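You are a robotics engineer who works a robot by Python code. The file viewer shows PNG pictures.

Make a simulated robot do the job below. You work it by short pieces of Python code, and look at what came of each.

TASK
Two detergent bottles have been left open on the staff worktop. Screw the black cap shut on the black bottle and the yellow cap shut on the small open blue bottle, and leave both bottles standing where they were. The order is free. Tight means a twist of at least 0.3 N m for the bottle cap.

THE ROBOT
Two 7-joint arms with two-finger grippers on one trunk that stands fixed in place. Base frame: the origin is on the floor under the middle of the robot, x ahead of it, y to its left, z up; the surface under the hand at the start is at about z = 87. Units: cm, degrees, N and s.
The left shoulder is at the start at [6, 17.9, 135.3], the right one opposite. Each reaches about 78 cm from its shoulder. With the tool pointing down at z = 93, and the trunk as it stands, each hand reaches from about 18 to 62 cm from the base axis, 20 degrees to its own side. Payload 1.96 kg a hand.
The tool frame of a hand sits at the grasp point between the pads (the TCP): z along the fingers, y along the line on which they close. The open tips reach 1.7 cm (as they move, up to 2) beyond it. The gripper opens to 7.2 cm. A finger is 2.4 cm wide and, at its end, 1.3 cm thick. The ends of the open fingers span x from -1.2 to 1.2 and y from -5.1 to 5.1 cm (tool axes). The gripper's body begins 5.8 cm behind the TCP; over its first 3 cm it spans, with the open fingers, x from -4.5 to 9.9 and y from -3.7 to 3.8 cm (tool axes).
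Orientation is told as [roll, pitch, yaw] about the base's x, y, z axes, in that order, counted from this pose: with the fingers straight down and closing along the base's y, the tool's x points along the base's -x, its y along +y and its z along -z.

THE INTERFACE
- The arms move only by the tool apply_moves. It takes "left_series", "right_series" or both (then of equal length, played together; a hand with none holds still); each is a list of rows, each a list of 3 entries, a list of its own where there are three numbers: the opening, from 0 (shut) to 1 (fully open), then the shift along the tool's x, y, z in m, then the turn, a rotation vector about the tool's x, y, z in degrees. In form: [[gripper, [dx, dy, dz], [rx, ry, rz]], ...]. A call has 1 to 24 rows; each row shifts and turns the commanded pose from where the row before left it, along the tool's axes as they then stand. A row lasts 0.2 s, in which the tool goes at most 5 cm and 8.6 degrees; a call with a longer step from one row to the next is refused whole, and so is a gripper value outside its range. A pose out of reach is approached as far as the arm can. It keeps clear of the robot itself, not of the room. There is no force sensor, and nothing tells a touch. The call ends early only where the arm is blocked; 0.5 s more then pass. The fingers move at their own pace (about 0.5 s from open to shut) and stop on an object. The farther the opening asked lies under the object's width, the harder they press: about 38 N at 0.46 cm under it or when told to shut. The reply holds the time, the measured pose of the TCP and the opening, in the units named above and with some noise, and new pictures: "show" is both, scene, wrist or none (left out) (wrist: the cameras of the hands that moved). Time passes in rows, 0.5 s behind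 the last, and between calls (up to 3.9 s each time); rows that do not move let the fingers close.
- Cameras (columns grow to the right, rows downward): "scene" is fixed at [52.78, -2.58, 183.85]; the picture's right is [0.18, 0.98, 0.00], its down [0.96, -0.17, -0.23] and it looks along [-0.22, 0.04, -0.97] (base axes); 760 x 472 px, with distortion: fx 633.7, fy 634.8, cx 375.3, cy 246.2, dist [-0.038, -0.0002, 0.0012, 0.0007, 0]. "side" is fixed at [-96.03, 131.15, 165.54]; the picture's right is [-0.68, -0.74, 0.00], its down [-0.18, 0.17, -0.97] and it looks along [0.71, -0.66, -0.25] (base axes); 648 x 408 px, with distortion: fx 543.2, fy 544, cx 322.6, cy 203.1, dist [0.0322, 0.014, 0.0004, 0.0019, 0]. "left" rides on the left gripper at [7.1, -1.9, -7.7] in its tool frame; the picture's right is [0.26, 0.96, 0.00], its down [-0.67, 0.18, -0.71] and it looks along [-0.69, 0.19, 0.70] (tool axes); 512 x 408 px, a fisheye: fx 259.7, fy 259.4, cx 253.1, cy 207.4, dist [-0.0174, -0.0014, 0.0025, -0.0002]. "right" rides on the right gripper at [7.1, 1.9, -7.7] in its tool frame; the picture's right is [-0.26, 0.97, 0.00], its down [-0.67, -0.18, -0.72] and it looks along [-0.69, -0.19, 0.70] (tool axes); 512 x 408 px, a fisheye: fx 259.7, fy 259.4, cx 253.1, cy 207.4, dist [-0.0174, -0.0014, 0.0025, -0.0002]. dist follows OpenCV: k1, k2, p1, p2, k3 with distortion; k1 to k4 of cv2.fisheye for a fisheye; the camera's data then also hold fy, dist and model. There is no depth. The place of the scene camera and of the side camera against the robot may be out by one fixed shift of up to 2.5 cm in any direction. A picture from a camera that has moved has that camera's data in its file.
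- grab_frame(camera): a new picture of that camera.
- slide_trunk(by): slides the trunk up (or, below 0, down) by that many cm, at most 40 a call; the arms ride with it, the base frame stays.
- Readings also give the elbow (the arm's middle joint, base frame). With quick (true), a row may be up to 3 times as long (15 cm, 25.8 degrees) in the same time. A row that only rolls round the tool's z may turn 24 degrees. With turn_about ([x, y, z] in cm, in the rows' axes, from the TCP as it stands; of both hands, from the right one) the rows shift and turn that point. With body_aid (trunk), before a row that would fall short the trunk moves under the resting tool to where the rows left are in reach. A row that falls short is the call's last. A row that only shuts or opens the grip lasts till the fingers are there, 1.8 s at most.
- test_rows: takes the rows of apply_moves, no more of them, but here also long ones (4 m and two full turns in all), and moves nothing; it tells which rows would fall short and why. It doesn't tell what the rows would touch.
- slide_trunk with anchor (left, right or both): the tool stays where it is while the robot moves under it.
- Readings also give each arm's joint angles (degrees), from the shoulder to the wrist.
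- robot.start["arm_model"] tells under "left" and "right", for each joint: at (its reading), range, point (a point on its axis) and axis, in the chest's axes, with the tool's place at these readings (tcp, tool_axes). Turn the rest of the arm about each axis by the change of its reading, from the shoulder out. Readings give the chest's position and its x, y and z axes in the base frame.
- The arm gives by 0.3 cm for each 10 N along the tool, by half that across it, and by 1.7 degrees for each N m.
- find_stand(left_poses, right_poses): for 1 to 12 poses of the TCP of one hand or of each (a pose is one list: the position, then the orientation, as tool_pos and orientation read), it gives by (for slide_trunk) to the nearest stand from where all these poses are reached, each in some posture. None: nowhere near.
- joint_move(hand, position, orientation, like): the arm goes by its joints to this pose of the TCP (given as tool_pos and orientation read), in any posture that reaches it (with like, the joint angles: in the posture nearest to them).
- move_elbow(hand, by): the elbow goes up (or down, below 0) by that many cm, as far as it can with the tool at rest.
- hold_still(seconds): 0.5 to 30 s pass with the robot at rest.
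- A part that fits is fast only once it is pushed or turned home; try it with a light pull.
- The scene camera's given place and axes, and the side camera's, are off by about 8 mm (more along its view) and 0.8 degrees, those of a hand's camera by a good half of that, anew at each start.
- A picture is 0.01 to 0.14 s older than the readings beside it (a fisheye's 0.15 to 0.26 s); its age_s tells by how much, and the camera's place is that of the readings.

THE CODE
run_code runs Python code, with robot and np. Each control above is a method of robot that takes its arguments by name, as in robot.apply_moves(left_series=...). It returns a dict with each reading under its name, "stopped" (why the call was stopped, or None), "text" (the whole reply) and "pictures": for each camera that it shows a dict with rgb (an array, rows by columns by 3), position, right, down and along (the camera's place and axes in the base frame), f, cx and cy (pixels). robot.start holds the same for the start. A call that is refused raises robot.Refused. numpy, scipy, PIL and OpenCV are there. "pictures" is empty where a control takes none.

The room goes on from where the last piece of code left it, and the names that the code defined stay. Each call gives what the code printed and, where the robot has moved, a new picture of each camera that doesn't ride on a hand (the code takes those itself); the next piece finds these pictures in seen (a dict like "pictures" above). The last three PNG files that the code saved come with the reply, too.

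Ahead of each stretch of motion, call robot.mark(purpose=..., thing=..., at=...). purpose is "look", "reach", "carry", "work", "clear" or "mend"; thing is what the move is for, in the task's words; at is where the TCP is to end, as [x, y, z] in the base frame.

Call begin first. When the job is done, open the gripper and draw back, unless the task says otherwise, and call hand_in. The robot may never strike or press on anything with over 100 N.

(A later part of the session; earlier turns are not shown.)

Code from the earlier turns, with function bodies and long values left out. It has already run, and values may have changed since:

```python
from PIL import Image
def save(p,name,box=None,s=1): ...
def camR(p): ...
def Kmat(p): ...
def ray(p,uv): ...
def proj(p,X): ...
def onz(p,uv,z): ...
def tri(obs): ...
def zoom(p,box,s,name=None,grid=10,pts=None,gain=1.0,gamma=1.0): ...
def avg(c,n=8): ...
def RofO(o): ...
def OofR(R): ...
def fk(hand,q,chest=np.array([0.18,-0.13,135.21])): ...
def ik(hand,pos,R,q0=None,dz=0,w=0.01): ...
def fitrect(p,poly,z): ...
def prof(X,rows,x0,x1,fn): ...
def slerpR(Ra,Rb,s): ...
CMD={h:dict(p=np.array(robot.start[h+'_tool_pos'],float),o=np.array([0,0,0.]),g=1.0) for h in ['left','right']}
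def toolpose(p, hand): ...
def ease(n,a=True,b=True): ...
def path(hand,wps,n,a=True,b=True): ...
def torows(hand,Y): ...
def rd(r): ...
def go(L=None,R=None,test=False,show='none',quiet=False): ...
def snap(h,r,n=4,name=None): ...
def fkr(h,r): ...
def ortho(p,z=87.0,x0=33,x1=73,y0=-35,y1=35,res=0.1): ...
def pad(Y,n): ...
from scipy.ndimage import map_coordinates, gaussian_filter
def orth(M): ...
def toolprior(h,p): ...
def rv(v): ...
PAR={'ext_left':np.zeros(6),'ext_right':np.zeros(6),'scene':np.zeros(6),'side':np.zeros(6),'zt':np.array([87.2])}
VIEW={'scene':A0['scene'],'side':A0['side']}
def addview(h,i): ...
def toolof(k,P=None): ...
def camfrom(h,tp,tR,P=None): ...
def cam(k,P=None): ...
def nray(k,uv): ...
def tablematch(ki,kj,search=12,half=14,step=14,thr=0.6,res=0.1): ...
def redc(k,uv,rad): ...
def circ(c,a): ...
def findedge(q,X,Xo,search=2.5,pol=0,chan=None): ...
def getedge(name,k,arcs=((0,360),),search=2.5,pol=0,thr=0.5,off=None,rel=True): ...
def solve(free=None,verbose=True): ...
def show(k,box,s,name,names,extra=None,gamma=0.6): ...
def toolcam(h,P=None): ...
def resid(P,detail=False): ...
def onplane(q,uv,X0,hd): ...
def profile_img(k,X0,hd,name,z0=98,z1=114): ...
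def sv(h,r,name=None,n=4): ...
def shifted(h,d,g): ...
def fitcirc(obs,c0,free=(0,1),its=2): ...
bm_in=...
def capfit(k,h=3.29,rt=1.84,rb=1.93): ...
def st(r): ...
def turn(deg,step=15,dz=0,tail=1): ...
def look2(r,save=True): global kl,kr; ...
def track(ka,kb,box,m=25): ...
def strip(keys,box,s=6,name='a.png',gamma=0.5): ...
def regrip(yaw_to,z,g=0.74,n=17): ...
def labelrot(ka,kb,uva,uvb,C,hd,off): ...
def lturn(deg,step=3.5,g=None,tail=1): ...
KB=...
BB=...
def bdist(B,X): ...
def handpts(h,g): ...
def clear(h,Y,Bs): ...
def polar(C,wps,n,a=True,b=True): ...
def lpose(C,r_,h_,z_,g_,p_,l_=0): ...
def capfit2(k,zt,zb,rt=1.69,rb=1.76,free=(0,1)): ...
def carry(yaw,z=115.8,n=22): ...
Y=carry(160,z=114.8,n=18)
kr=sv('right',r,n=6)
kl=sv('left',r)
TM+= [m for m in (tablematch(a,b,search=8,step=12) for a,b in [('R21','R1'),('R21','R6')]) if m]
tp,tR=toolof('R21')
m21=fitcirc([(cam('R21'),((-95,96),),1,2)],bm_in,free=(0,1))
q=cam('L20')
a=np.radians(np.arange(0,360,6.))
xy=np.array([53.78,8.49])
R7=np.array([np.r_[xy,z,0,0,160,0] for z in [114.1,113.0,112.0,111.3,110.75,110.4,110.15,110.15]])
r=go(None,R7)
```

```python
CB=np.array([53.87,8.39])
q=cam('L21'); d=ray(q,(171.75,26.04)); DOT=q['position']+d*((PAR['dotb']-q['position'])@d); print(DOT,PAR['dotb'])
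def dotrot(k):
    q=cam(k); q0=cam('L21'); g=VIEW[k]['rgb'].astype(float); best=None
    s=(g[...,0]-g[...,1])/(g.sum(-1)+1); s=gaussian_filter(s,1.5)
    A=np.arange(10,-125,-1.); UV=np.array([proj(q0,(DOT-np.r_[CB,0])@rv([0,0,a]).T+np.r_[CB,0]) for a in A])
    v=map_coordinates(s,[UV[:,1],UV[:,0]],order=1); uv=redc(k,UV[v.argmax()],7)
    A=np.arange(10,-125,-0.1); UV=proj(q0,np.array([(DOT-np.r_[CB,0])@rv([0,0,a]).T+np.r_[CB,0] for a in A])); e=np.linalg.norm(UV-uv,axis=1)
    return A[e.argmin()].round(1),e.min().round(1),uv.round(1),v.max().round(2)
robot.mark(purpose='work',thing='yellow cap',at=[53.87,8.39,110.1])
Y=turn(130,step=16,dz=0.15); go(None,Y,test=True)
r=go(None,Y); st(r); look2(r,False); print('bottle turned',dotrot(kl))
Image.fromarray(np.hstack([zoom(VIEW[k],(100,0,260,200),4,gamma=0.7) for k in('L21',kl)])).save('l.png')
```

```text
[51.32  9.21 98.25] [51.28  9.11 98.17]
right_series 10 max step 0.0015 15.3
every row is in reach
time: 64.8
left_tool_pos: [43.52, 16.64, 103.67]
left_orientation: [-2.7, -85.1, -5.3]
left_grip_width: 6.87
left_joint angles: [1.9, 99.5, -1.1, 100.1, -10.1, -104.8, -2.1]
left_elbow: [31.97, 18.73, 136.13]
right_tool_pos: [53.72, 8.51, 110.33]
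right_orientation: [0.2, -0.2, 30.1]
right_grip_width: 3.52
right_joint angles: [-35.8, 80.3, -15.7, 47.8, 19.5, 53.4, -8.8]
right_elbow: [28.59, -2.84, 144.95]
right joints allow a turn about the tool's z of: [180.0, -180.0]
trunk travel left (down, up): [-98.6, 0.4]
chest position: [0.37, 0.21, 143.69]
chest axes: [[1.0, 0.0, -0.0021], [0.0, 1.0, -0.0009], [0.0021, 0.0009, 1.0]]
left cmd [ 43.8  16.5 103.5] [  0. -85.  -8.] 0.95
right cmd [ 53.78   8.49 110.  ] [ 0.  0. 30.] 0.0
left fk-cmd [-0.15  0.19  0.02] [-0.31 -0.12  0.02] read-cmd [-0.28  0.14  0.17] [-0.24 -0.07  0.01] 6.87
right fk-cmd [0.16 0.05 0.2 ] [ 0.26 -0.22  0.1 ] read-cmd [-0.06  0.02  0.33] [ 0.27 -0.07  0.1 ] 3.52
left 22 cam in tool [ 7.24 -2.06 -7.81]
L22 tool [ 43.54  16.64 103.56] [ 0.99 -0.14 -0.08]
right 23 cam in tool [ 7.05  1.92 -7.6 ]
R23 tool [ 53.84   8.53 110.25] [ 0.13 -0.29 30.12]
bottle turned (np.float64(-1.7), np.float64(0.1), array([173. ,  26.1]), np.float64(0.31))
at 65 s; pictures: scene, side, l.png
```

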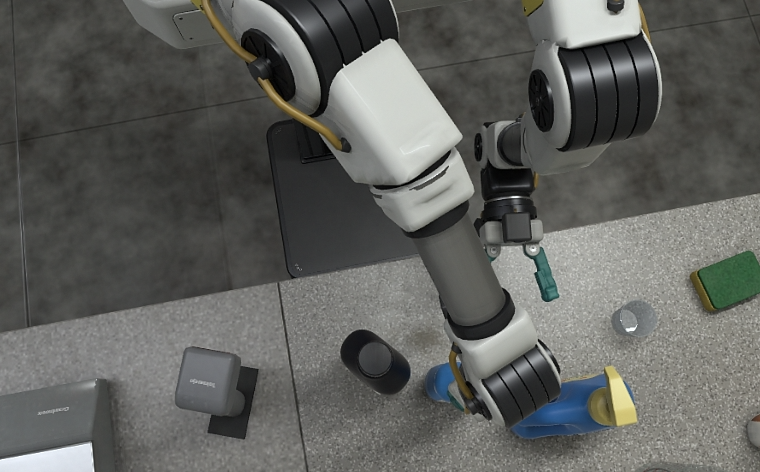

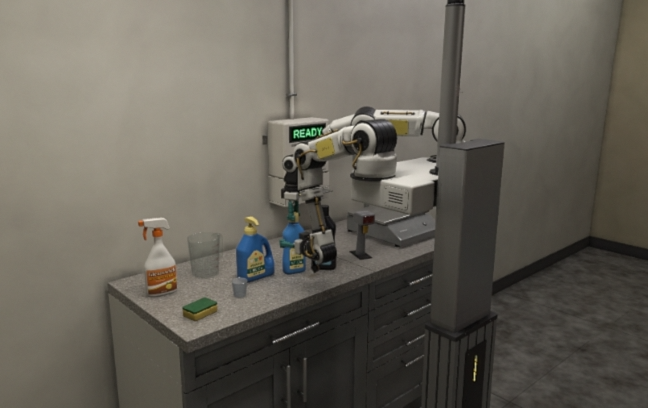

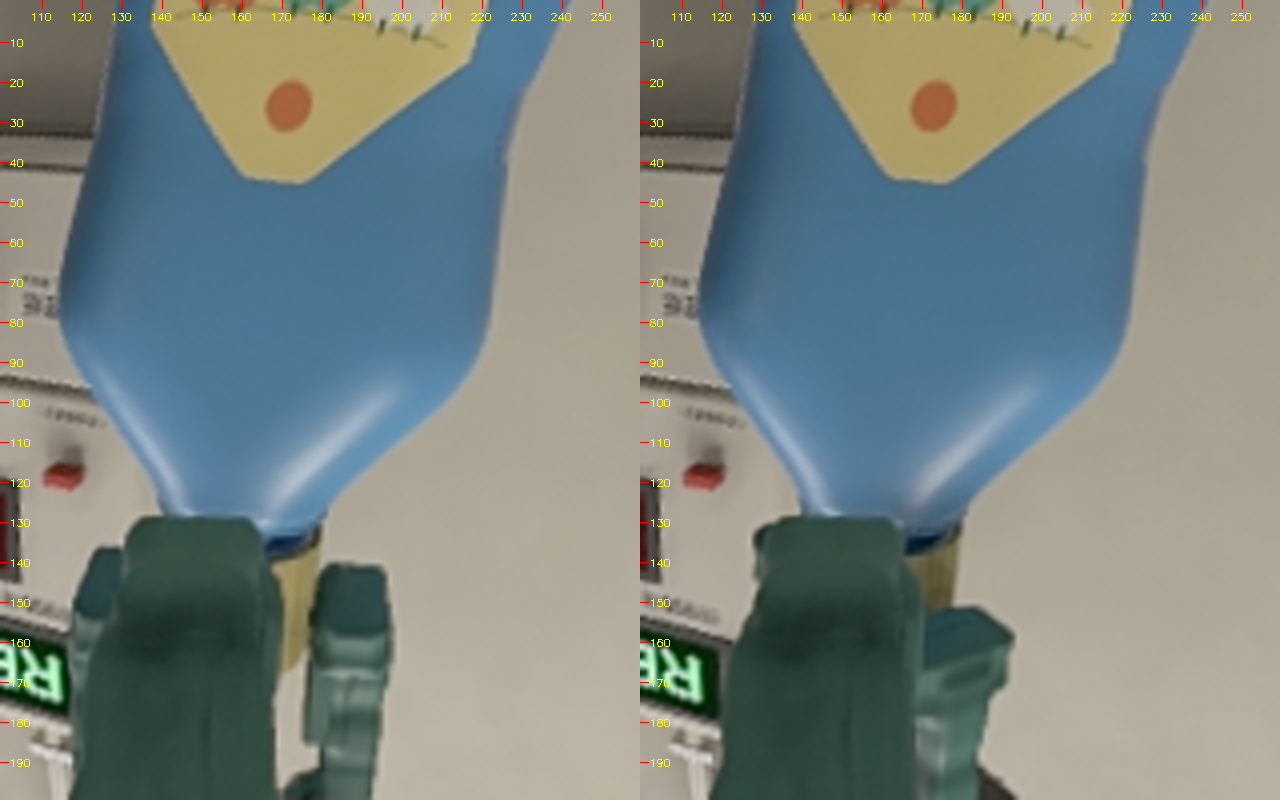

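```python
Y=turn(165,step=16,dz=0.14); go(None,Y,test=True)
r=go(None,Y); st(r); look2(r,False); print('bottle turned',dotrot(kl))
Image.fromarray(np.hstack([zoom(VIEW[k],(100,0,260,200),4,gamma=0.7) for k in('L22',kl)])).save('l.png')
```

```text
right_series 12 max step 0.0014 15.7
every row is in reach
time: 67.5
left_tool_pos: [43.51, 16.64, 103.68]
left_orientation: [-2.6, -85.2, -5.4]
left_grip_width: 6.87
left_joint angles: [1.9, 100.0, -1.1, 99.5, -10.1, -104.6, -2.1]
left_elbow: [31.97, 18.73, 136.13]
right_tool_pos: [53.82, 8.61, 110.17]
right_orientation: [0.3, 0.0, -134.9]
right_grip_width: 3.52
right_joint angles: [-38.0, 82.1, -20.9, 46.6, 25.3, 54.5, 154.6]
right_elbow: [28.16, -2.17, 144.75]
right joints allow a turn about the tool's z of: [20.0, -340.0]
trunk travel left (down, up): [-98.6, 0.4]
chest position: [0.3, 0.14, 143.93]
chest axes: [[1.0, 0.0, -0.0018], [0.0, 1.0, -0.0009], [0.0018, 0.0009, 1.0]]
left cmd [ 43.8  16.5 103.5] [  0. -85.  -8.] 0.95
right cmd [ 53.78   8.49 109.86] [   0.    0. -135.] 0.0
left fk-cmd [-0.23  0.11 -0.  ] [-0.28 -0.04 -0.  ] read-cmd [-0.29  0.14  0.18] [-0.24 -0.17  0.01] 6.87
right fk-cmd [ 0.05 -0.04  0.12] [-0.27 -0.16  0.09] read-cmd [0.04 0.12 0.31] [-0.21 -0.21  0.1 ] 3.52
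left 23 cam in tool [ 7.24 -2.07 -7.82]
L23 tool [ 43.5   16.6  103.55] [ 0.99 -0.14 -0.09]
right 24 cam in tool [ 7.05  1.83 -7.6 ]
R24 tool [ 53.8    8.54 110.05] [   0.31   -0.04 -134.92]
bottle turned (np.float64(-3.0), np.float64(0.4), array([173.9,  25.8]), np.float64(0.31))
at 67 s; pictures: scene, side, l.png
```

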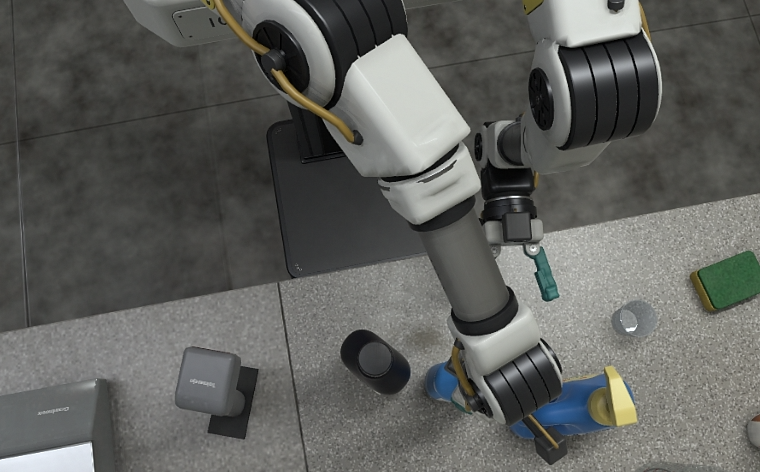

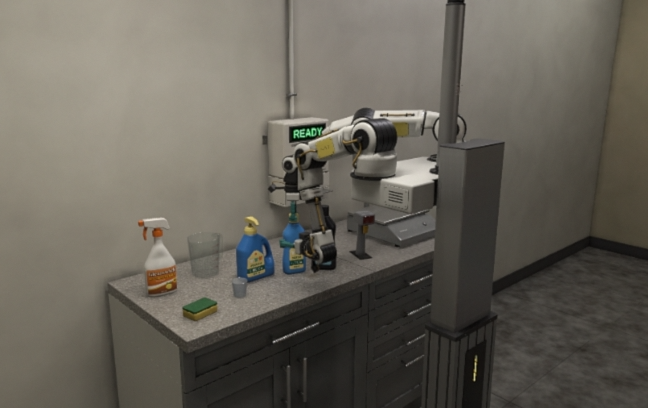

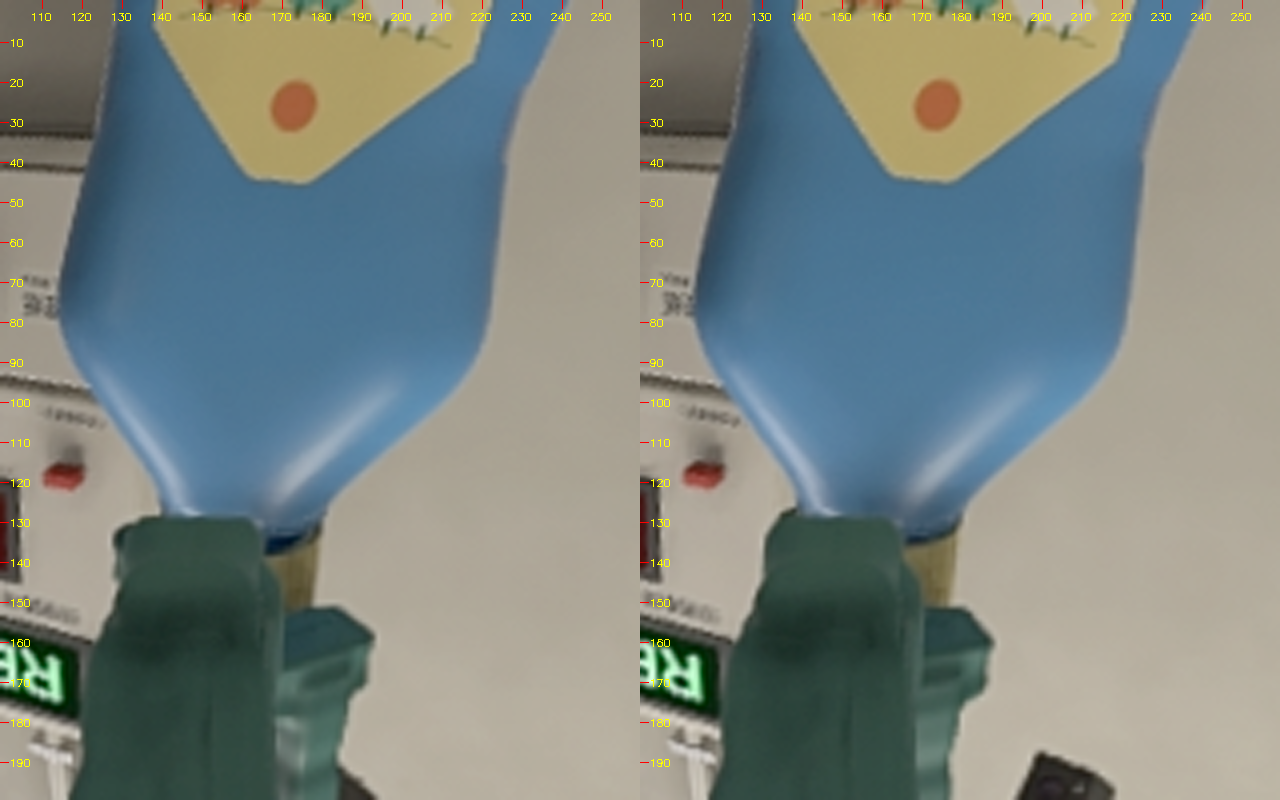

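```python
Y=regrip(160,110.02,g=0.72); go(None,Y,test=True)
r=go(None,Y); st(r); look2(r,False); print('bottle turned',dotrot(kl))
Image.fromarray(np.hstack([zoom(VIEW[k],(150,20,370,250),4,gamma=0.7) for k in('R22',kr)])).save('r.png')
```

```text
right_series 21 max step 0.0016 20.0
every row is in reach
time: 73.4
left_tool_pos: [43.52, 16.62, 103.67]
left_orientation: [-2.5, -85.2, -5.5]
left_grip_width: 6.87
left_joint angles: [1.9, 100.8, -1.1, 98.6, -10.0, -104.5, -2.1]
left_elbow: [31.74, 18.75, 136.06]
right_tool_pos: [53.86, 8.59, 110.12]
right_orientation: [0.2, -0.2, 160.2]
right_grip_width: 3.58
right_joint angles: [-20.0, 83.2, 21.3, 45.2, -26.1, 55.1, -121.8]
right_elbow: [30.81, -7.45, 144.47]
right joints allow a turn about the tool's z of: [310.0, -50.0]
trunk travel left (down, up): [-98.6, 0.4]
chest position: [0.28, 0.13, 144.56]
chest axes: [[1.0, 0.0, -0.0024], [0.0, 1.0, -0.0007], [0.0024, 0.0007, 1.0]]
left cmd [ 43.8  16.5 103.5] [  0. -85.  -8.] 0.95
right cmd [ 53.78   8.49 110.02] [  0.   0. 160.] 0.0
left fk-cmd [-0.34  0.13  0.23] [-0.22 -0.01  0.07] read-cmd [-0.28  0.12  0.17] [-0.24 -0.17  0.01] 6.87
right fk-cmd [-0.    0.02  0.19] [-0.09  0.22  0.13] read-cmd [0.08 0.1  0.1 ] [-0.12  0.26  0.2 ] 3.58
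left 24 cam in tool [ 7.24 -2.07 -7.82]
L24 tool [ 43.45  16.6  103.66] [ 0.99 -0.14 -0.09]
right 25 cam in tool [ 7.08  1.99 -7.6 ]
R25 tool [ 53.82   8.54 110.15] [  0.18  -0.18 160.15]
bottle turned (np.float64(-3.3), np.float64(0.0), array([174.1,  26.3]), np.float64(0.31))
at 73 s; pictures: scene, side, r.png
```

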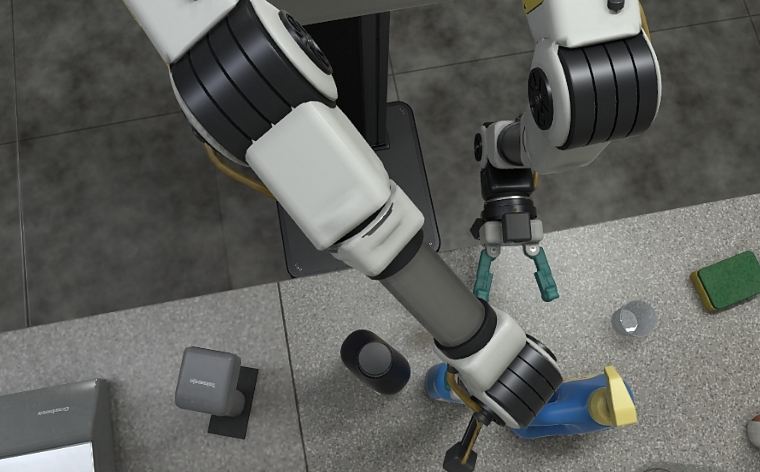

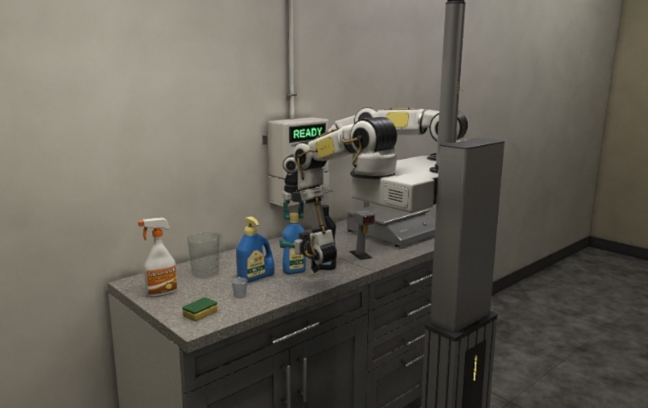

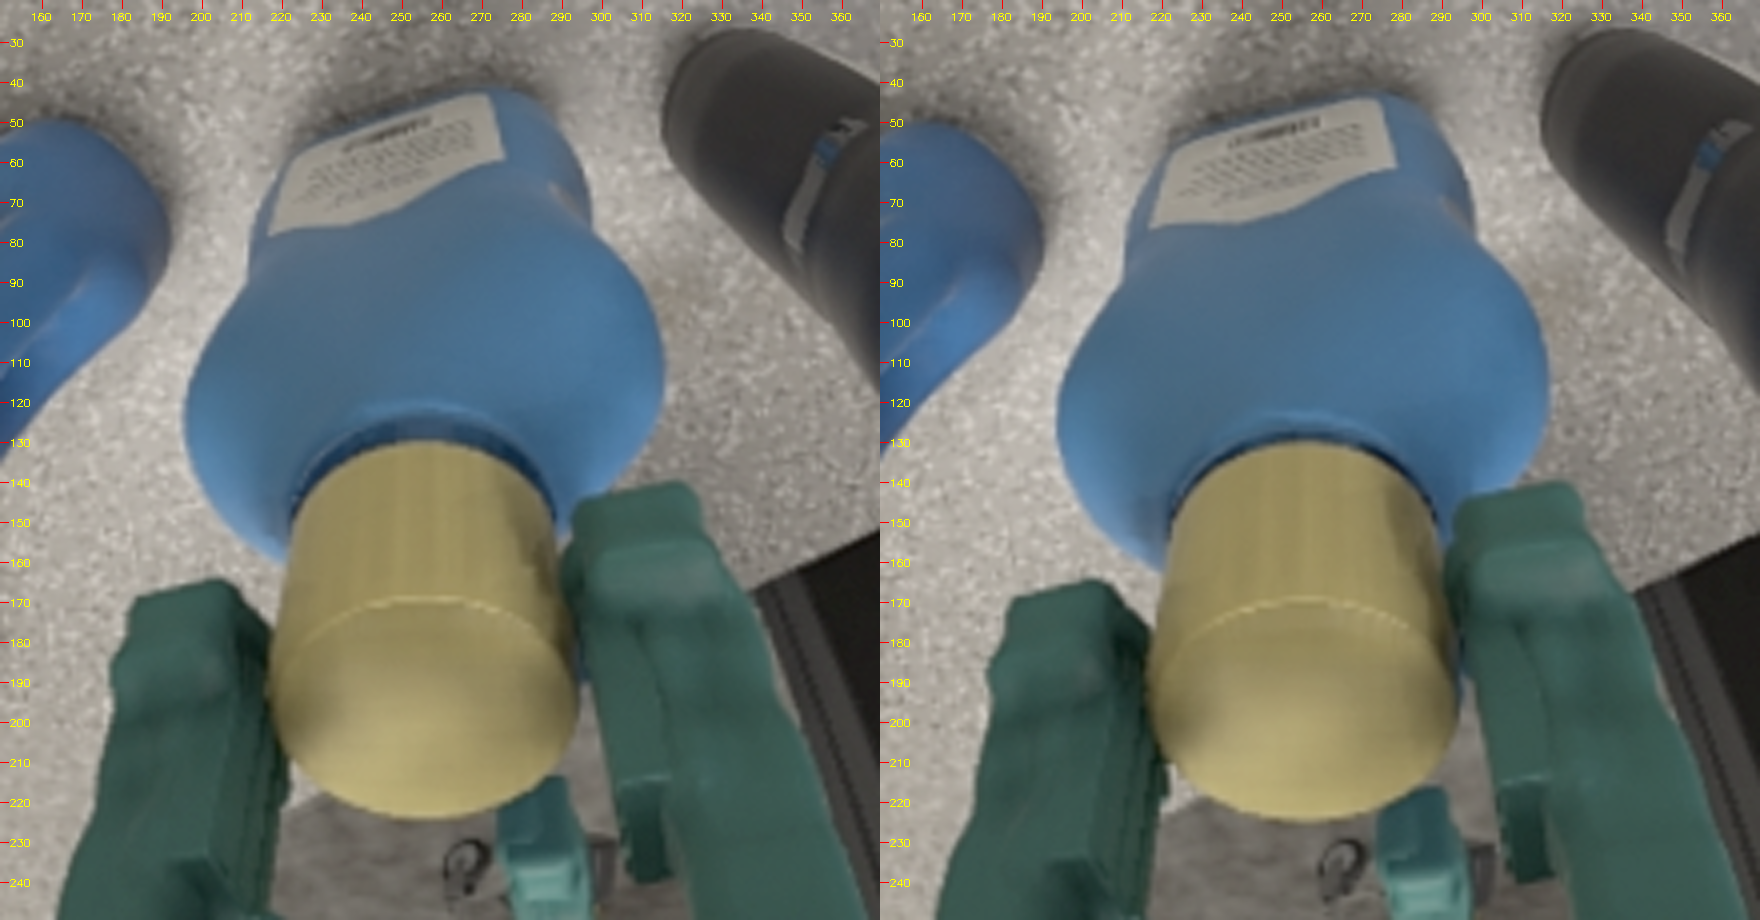

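```python
Y=turn(100,step=16,dz=0.28)
r=go(None,Y,quiet=True); st(r); look2(r,False); print('bottle turned',dotrot(kl))
Image.fromarray(np.hstack([zoom(VIEW[k],(100,0,260,200),4,gamma=0.7) for k in('L24',kl)])).save('l.png')
```

```text
left fk-cmd [-0.36  0.13  0.21] [-0.21  0.07  0.07] read-cmd [-0.29  0.13  0.17] [-0.24 -0.17  0.01] 6.87
right fk-cmd [-0.07 -0.01  0.39] [0.15 0.01 0.08] read-cmd [-0.03 -0.1   0.17] [ 0.09 -0.05  0.1 ] 3.58
left 25 cam in tool [ 7.23 -2.07 -7.82]
L25 tool [ 43.43  16.6  103.65] [ 0.99 -0.14 -0.09]
right 26 cam in tool [ 7.08  1.92 -7.84]
R26 tool [ 53.73   8.44 110.06] [ 0.08 -0.12 60.09]
bottle turned (np.float64(-5.0), np.float64(0.1), array([175.3,  26.5]), np.float64(0.32))
at 75 s; pictures: scene, side, l.png
```

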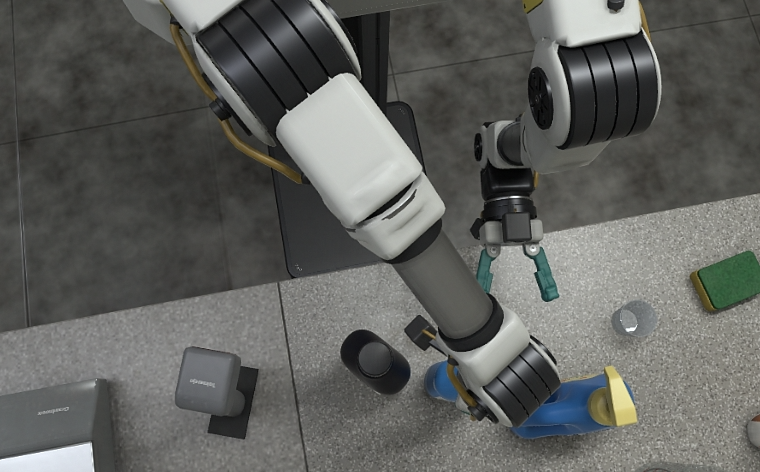

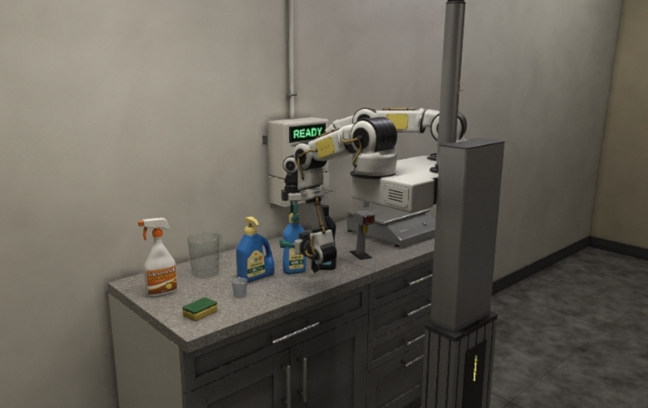

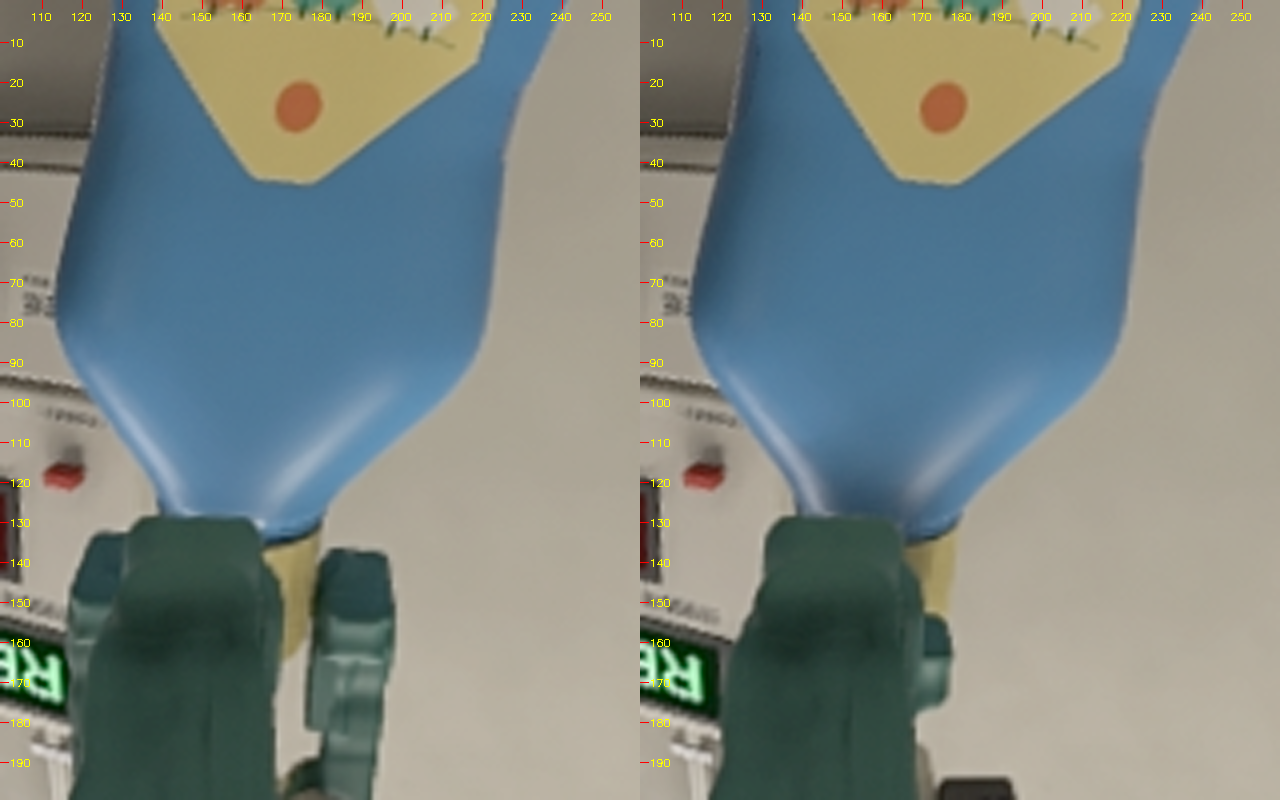

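```python
Y=turn(75,step=14,dz=0.04)
r=go(None,Y,quiet=True); st(r); look2(r,False); print('bottle turned',dotrot(kl))
Image.fromarray(np.hstack([zoom(VIEW[k],(100,0,260,200),4,gamma=0.7) for k in('L25',kl)])).save('l.png')
zoom(VIEW[kr],(100,0,420,260),3,'r.png',gamma=0.7,grid=20);
```

```text
left fk-cmd [-0.32  0.14  0.23] [-0.22 -0.03  0.06] read-cmd [-0.28  0.14  0.16] [-0.23 -0.07  0.11] 6.87
right fk-cmd [-0.09 -0.    0.37] [ 0.14  0.02 -0.  ] read-cmd [-0.03 -0.05  0.16] [ 0.19 -0.05 -0.1 ] 3.58
left 26 cam in tool [ 7.24 -2.06 -7.81]
L26 tool [ 43.46  16.61 103.66] [ 0.99 -0.14 -0.09]
right 27 cam in tool [ 7.16  2.09 -7.92]
R27 tool [ 53.71   8.51 110.03] [  0.16   0.02 -15.05]
bottle turned (np.float64(-38.2), np.float64(0.0), array([197.3,  28.8]), np.float64(0.28))
at 77 s; pictures: scene, side, l.png, r.png
```

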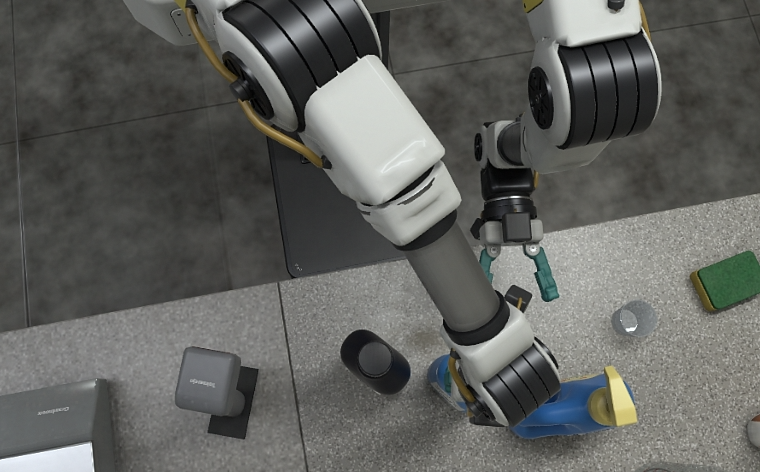

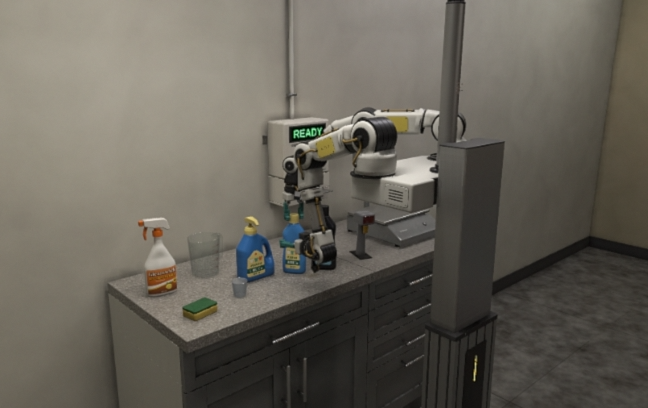

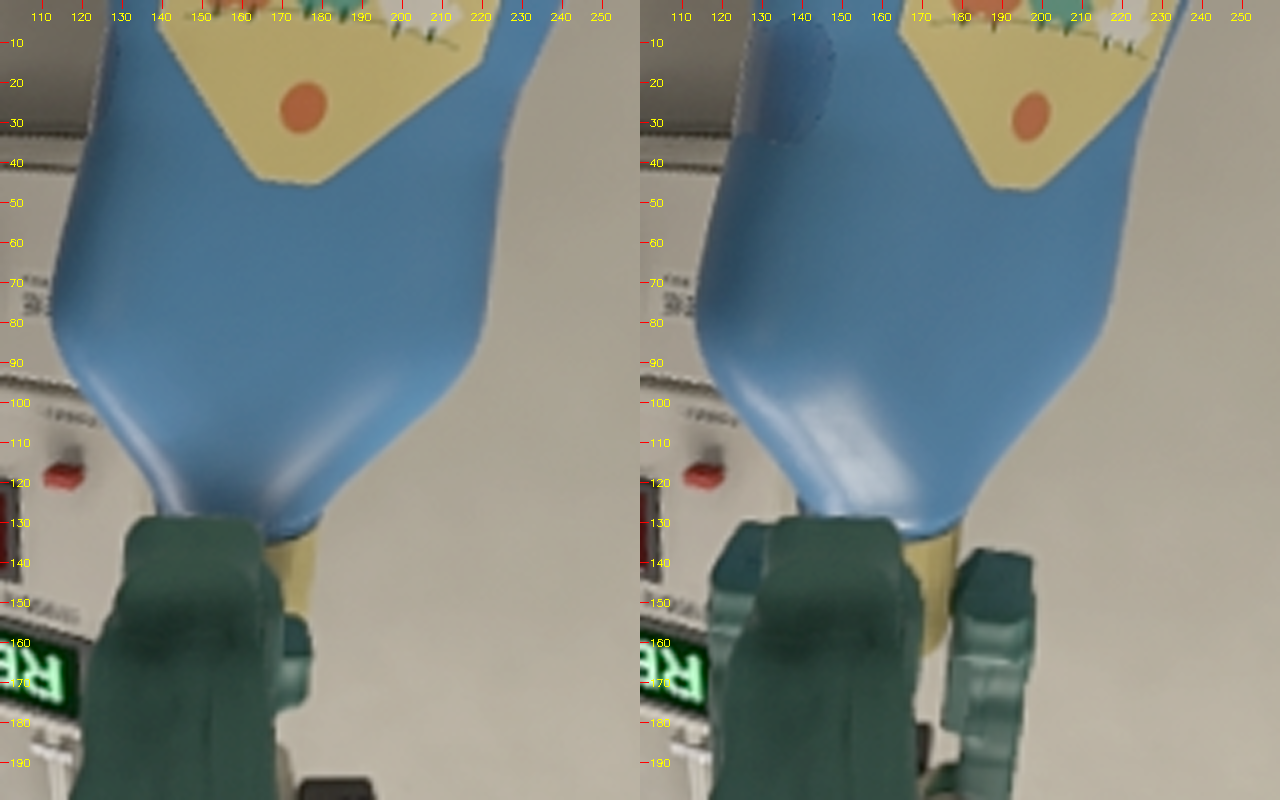

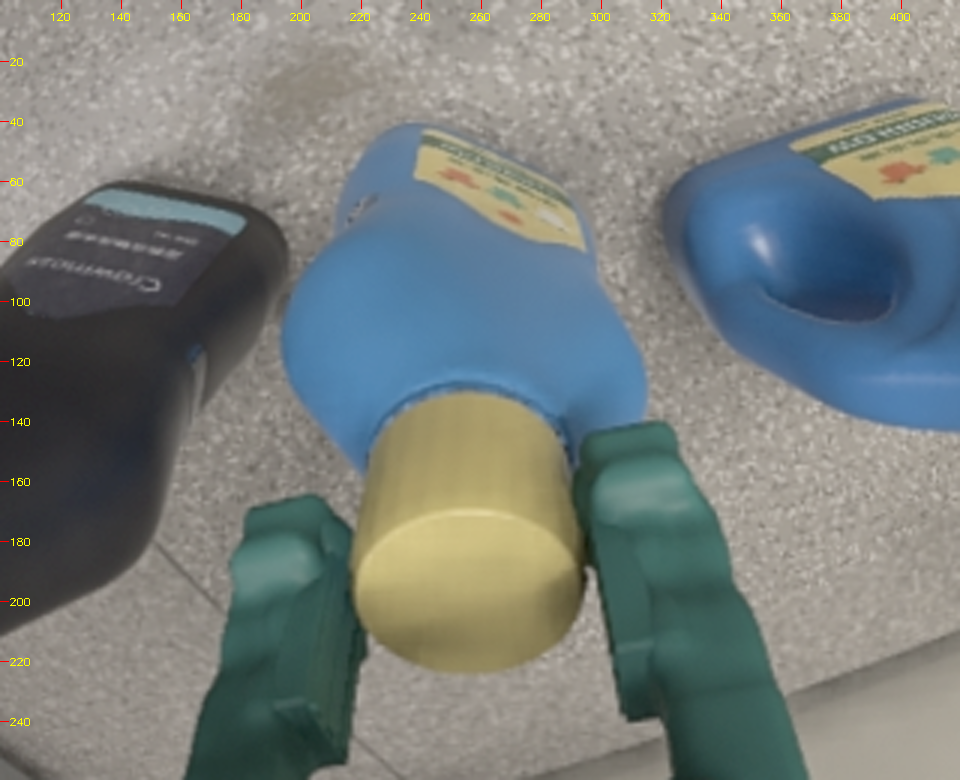

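```python
for z in(88,94,100): print(z,onz(cam('scene'),(504,408),z),onz(cam('R27'),(321,70),z),onz(cam('R25'),(191,78),z))
print(onplane(cam('L21'),[(279.5,20),(279,50),(284,70),(300,100),(313,122)],PAR['dotB']+[2.8,-0.7,0],-14)+[PAR['dotB'][1]-0.7,0])
BIG=dict(c=np.array([58.0,21.0]),hd=98,z=[87,97,100,104,110,110.1],a=[6.6,6.6,5.5,3,3,0.01],b=[3.4,3.4,3.2,2.5,2.5,0.01])
LOFF=np.array([-0.28,0.1,0.12]); CB=np.array([53.82,8.44]); BB['c']=CB; BB['hd']=0
YL=path('left',[(0.45,lpose(CB,8.2,-3,101.6,1,-85,1.3)[:3],[0,-85,-3],1),(0.7,lpose(CB,5.2,0,100.8,1,-85)[:3],[0,-85,0],1),(1,lpose(CB,1.1,0,100.7,1,-85)[:3],[0,-85,0],1)],11)
YL=pad(YL,1); YR=turn(38,step=10,tail=0); YR=pad(YR,len(YL)-len(YR))
clear('left',YL,[KB,BB,BIG]); go(YL,YR,test=True)
```

```text
88 [58.61 14.82 88.  ] [57.49 15.33 88.  ] [57.23 15.38 88.  ]
94 [58.25 13.68 94.  ] [55.36 14.76 94.  ] [57.87 13.14 94.  ]
100 [ 57.88  12.54 100.  ] [ 53.22  14.18 100.  ] [ 58.51  10.89 100.  ]
[[ 15.21  96.18]
 [ 15.94  98.7 ]
 [ 16.89 100.27]
 [ 19.17 102.52]
 [ 21.19 104.25]]
[ 43.8  15.7 103.3   0.  -85.   -7.5   1. ] [10.6, 5.4, 9.4] zmin 94.0
[ 44.   14.5 102.9   0.  -85.   -6.8   1. ] [9.4, 4.8, 9.4] zmin 93.7
[ 44.5  12.9 102.4   0.  -85.   -5.7   1. ] [7.7, 4.1, 9.2] zmin 93.2
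[ 45.1  11.3 102.    0.  -85.   -4.4   1. ] [6.0, 3.3, 8.8] zmin 92.7
[ 45.9  10.1 101.5   0.  -85.   -3.1   1. ] [4.5, 2.8, 8.3] zmin 92.3
[ 47.    9.1 101.1   0.  -85.   -1.4   1. ] [3.0, 2.2, 7.6] zmin 91.8
[ 48.5   8.4 100.7   0.  -85.   -0.1   1. ] [1.7, 1.8, 6.6] zmin 91.5
[ 50.    8.3 100.6   0.  -85.    0.    1. ] [1.6, 1.4, 5.3] zmin 91.4
[ 51.4   8.3 100.6   0.  -85.    0.    1. ] [1.9, 1.1, 4.2] zmin 91.4
[ 52.4   8.3 100.6   0.  -85.    0.    1. ] [2.1, 0.8, 3.4] zmin 91.3
[ 53.    8.3 100.6   0.  -85.    0.    1. ] [2.3, 0.7, 2.9] zmin 91.3
[ 53.    8.3 100.6   0.  -85.    0.    1. ] [2.3, 0.7, 2.9] zmin 91.3
left_series 12 max step 0.0174 1.7
right_series 12 max step 0.0 9.5
every row is in reach
at 77 s; pictures: scene, side
```

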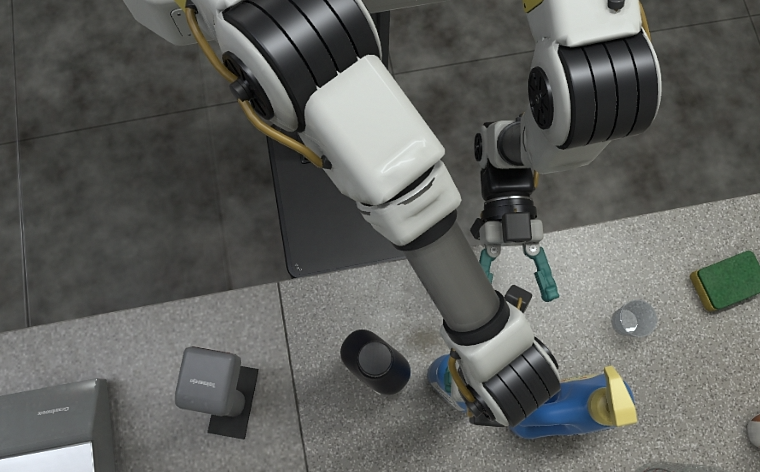

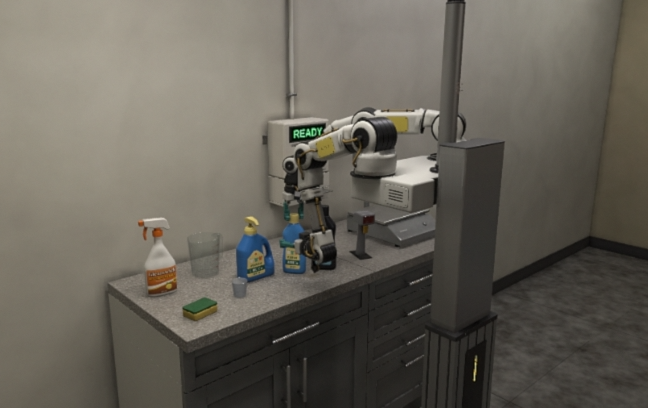

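```python
robot.mark(purpose='reach',thing='small blue bottle, to hold it',at=[52.7,8.4,100.7])
r=go(YL,YR); st(r); look2(r,False)
Image.fromarray(np.hstack([zoom(VIEW[k],(120,0,380,240),3,gamma=0.7,grid=20) for k in ('R27',kr)])).save('r.png'); save(VIEW[kl],'l.png',s=2)
```

```text
time: 79.8
left_tool_pos: [52.67, 8.5, 100.73]
left_orientation: [-0.1, -85.1, -0.2]
left_grip_width: 7.19
left_joint angles: [-4.4, 107.7, 12.9, 72.3, 1.3, -85.9, -12.3]
left_elbow: [30.9, 15.11, 133.26]
right_tool_pos: [53.85, 8.41, 109.9]
right_orientation: [0.0, 0.1, -53.2]
right_grip_width: 3.58
right_joint angles: [-33.6, 82.0, -10.9, 45.6, 13.6, 53.1, 76.9]
right_elbow: [29.08, -3.43, 145.06]
left joints allow a turn about the tool's z of: [170.0, -90.0]
right joints allow a turn about the tool's z of: [100.0, -260.0]
trunk travel left (down, up): [-98.6, 0.4]
chest position: [0.25, 0.11, 144.57]
chest axes: [[1.0, 0.0, -0.0021], [0.0, 1.0, -0.0006], [0.0021, 0.0006, 1.0]]
left cmd [ 53.     8.34 100.58] [  0. -85.   0.] 1.0
right cmd [ 53.78   8.49 109.7 ] [  0.   0. -53.] 0.0
left fk-cmd [-0.34  0.18  0.29] [-0.05 -0.15 -0.13] read-cmd [-0.33  0.16  0.15] [-0.01 -0.1  -0.3 ] 7.19
right fk-cmd [-0.03  0.    0.33] [ 0.11 -0.02 -0.06] read-cmd [ 0.07 -0.08  0.2 ] [ 0.08  0.06 -0.2 ] 3.58
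left 27 cam in tool [ 7.16 -2.06 -7.78]
L27 tool [ 52.64   8.48 100.78] [ 1.   -0.   -0.09]
right 28 cam in tool [ 7.21  2.02 -7.77]
R28 tool [ 53.8    8.49 109.99] [  0.07   0.09 -53.11]
at 80 s; pictures: scene, side, r.png, l.png
```

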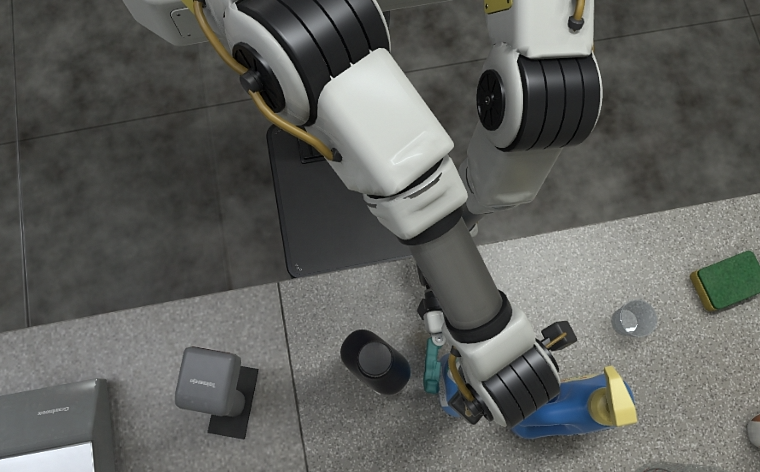

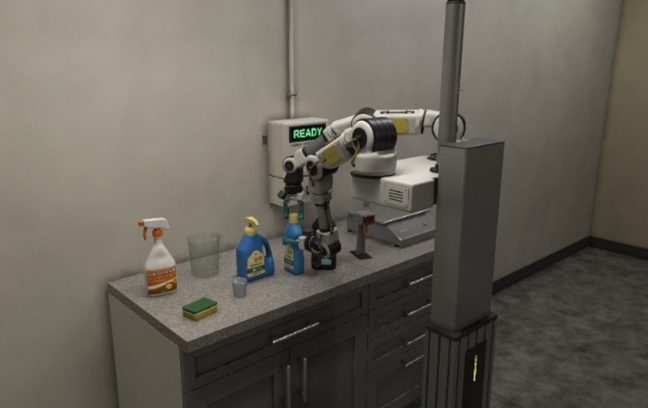

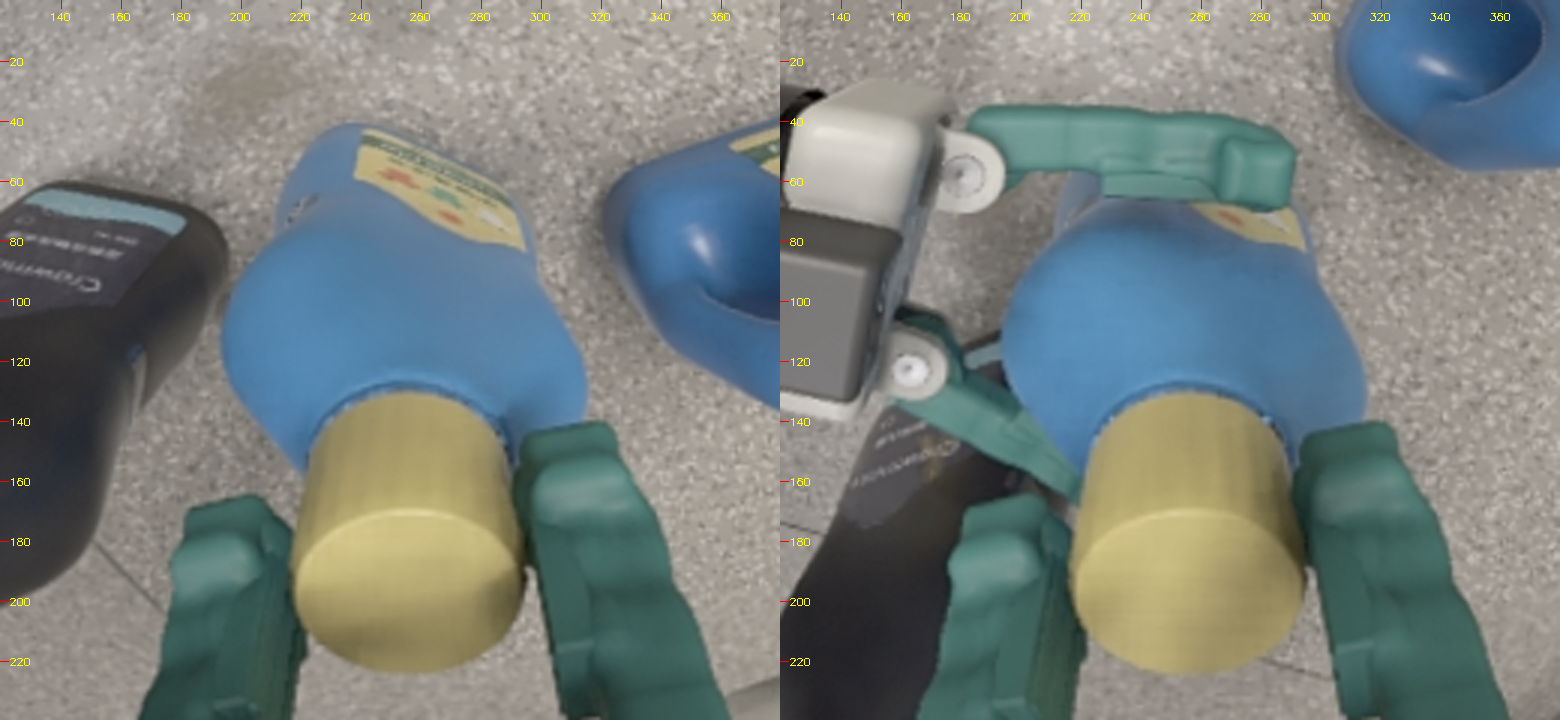

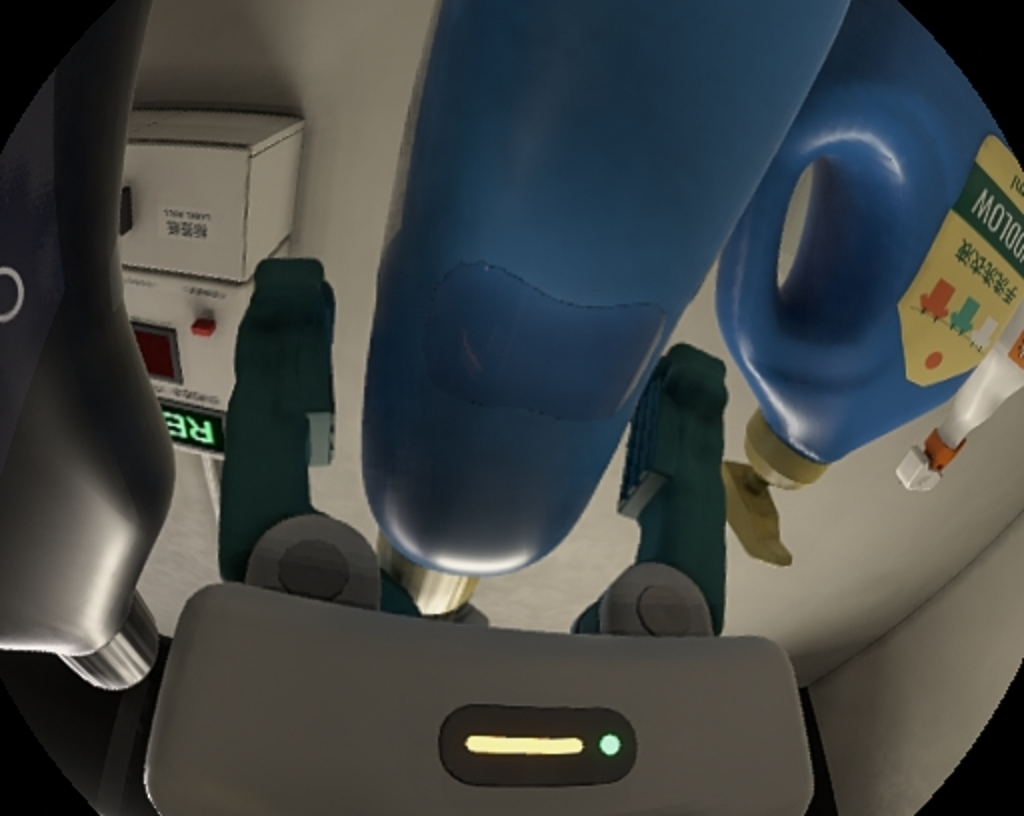

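```python
cl=CMD['left']; YR=turn(5,step=2.5); YR=np.vstack([[np.r_[CMD['right']['p'],CMD['right']['o'],0]],YR])
YL=np.array([np.r_[cl['p'],cl['o'],0]]*len(YR))
robot.mark(purpose='work',thing='yellow cap',at=[53.82,8.45,110.0])
r=go(YL,YR); st(r); look2(r,False)
Image.fromarray(np.hstack([zoom(VIEW[k],(150,20,350,240),4,gamma=0.7,grid=20) for k in ('R28',kr)])).save('r.png')
```

```text
time: 81.1
left_tool_pos: [52.62, 8.49, 100.73]
left_orientation: [-0.8, -85.1, 0.0]
left_grip_width: 5.06
left_joint angles: [-4.4, 107.6, 12.6, 72.6, 0.8, -85.8, -12.0]
left_elbow: [30.67, 15.43, 132.95]
right_tool_pos: [53.83, 8.38, 109.9]
right_orientation: [0.2, 0.0, -57.2]
right_grip_width: 3.58
right_joint angles: [-33.9, 81.9, -11.6, 45.9, 14.4, 53.0, 80.9]
right_elbow: [29.02, -3.11, 145.07]
left joints allow a turn about the tool's z of: [170.0, -90.0]
right joints allow a turn about the tool's z of: [90.0, -270.0]
trunk travel left (down, up): [-98.6, 0.4]
chest position: [0.25, 0.1, 144.56]
chest axes: [[1.0, 0.0, -0.0021], [0.0, 1.0, -0.0005], [0.0021, 0.0005, 1.0]]
left cmd [ 53.     8.34 100.58] [  0. -85.   0.] 0.0
right cmd [ 53.78   8.49 109.7 ] [  0.   0. -58.] 0.0
left fk-cmd [-0.44  0.12  0.23] [-0.07  0.02 -0.76] read-cmd [-0.38  0.15  0.15] [-0.07 -0.1  -0.8 ] 5.06
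right fk-cmd [-0.04 -0.07  0.33] [ 0.06 -0.08  0.61] read-cmd [ 0.05 -0.11  0.2 ] [ 0.11 -0.17  0.8 ] 3.58
left 28 cam in tool [ 7.2  -2.18 -7.83]
L28 tool [ 52.55   8.42 100.74] [ 1.   -0.01 -0.09]
right 29 cam in tool [ 7.28  2.04 -7.7 ]
R29 tool [ 53.78   8.46 109.97] [  0.14  -0.01 -57.34]
at 81 s; pictures: scene, side, r.png
```

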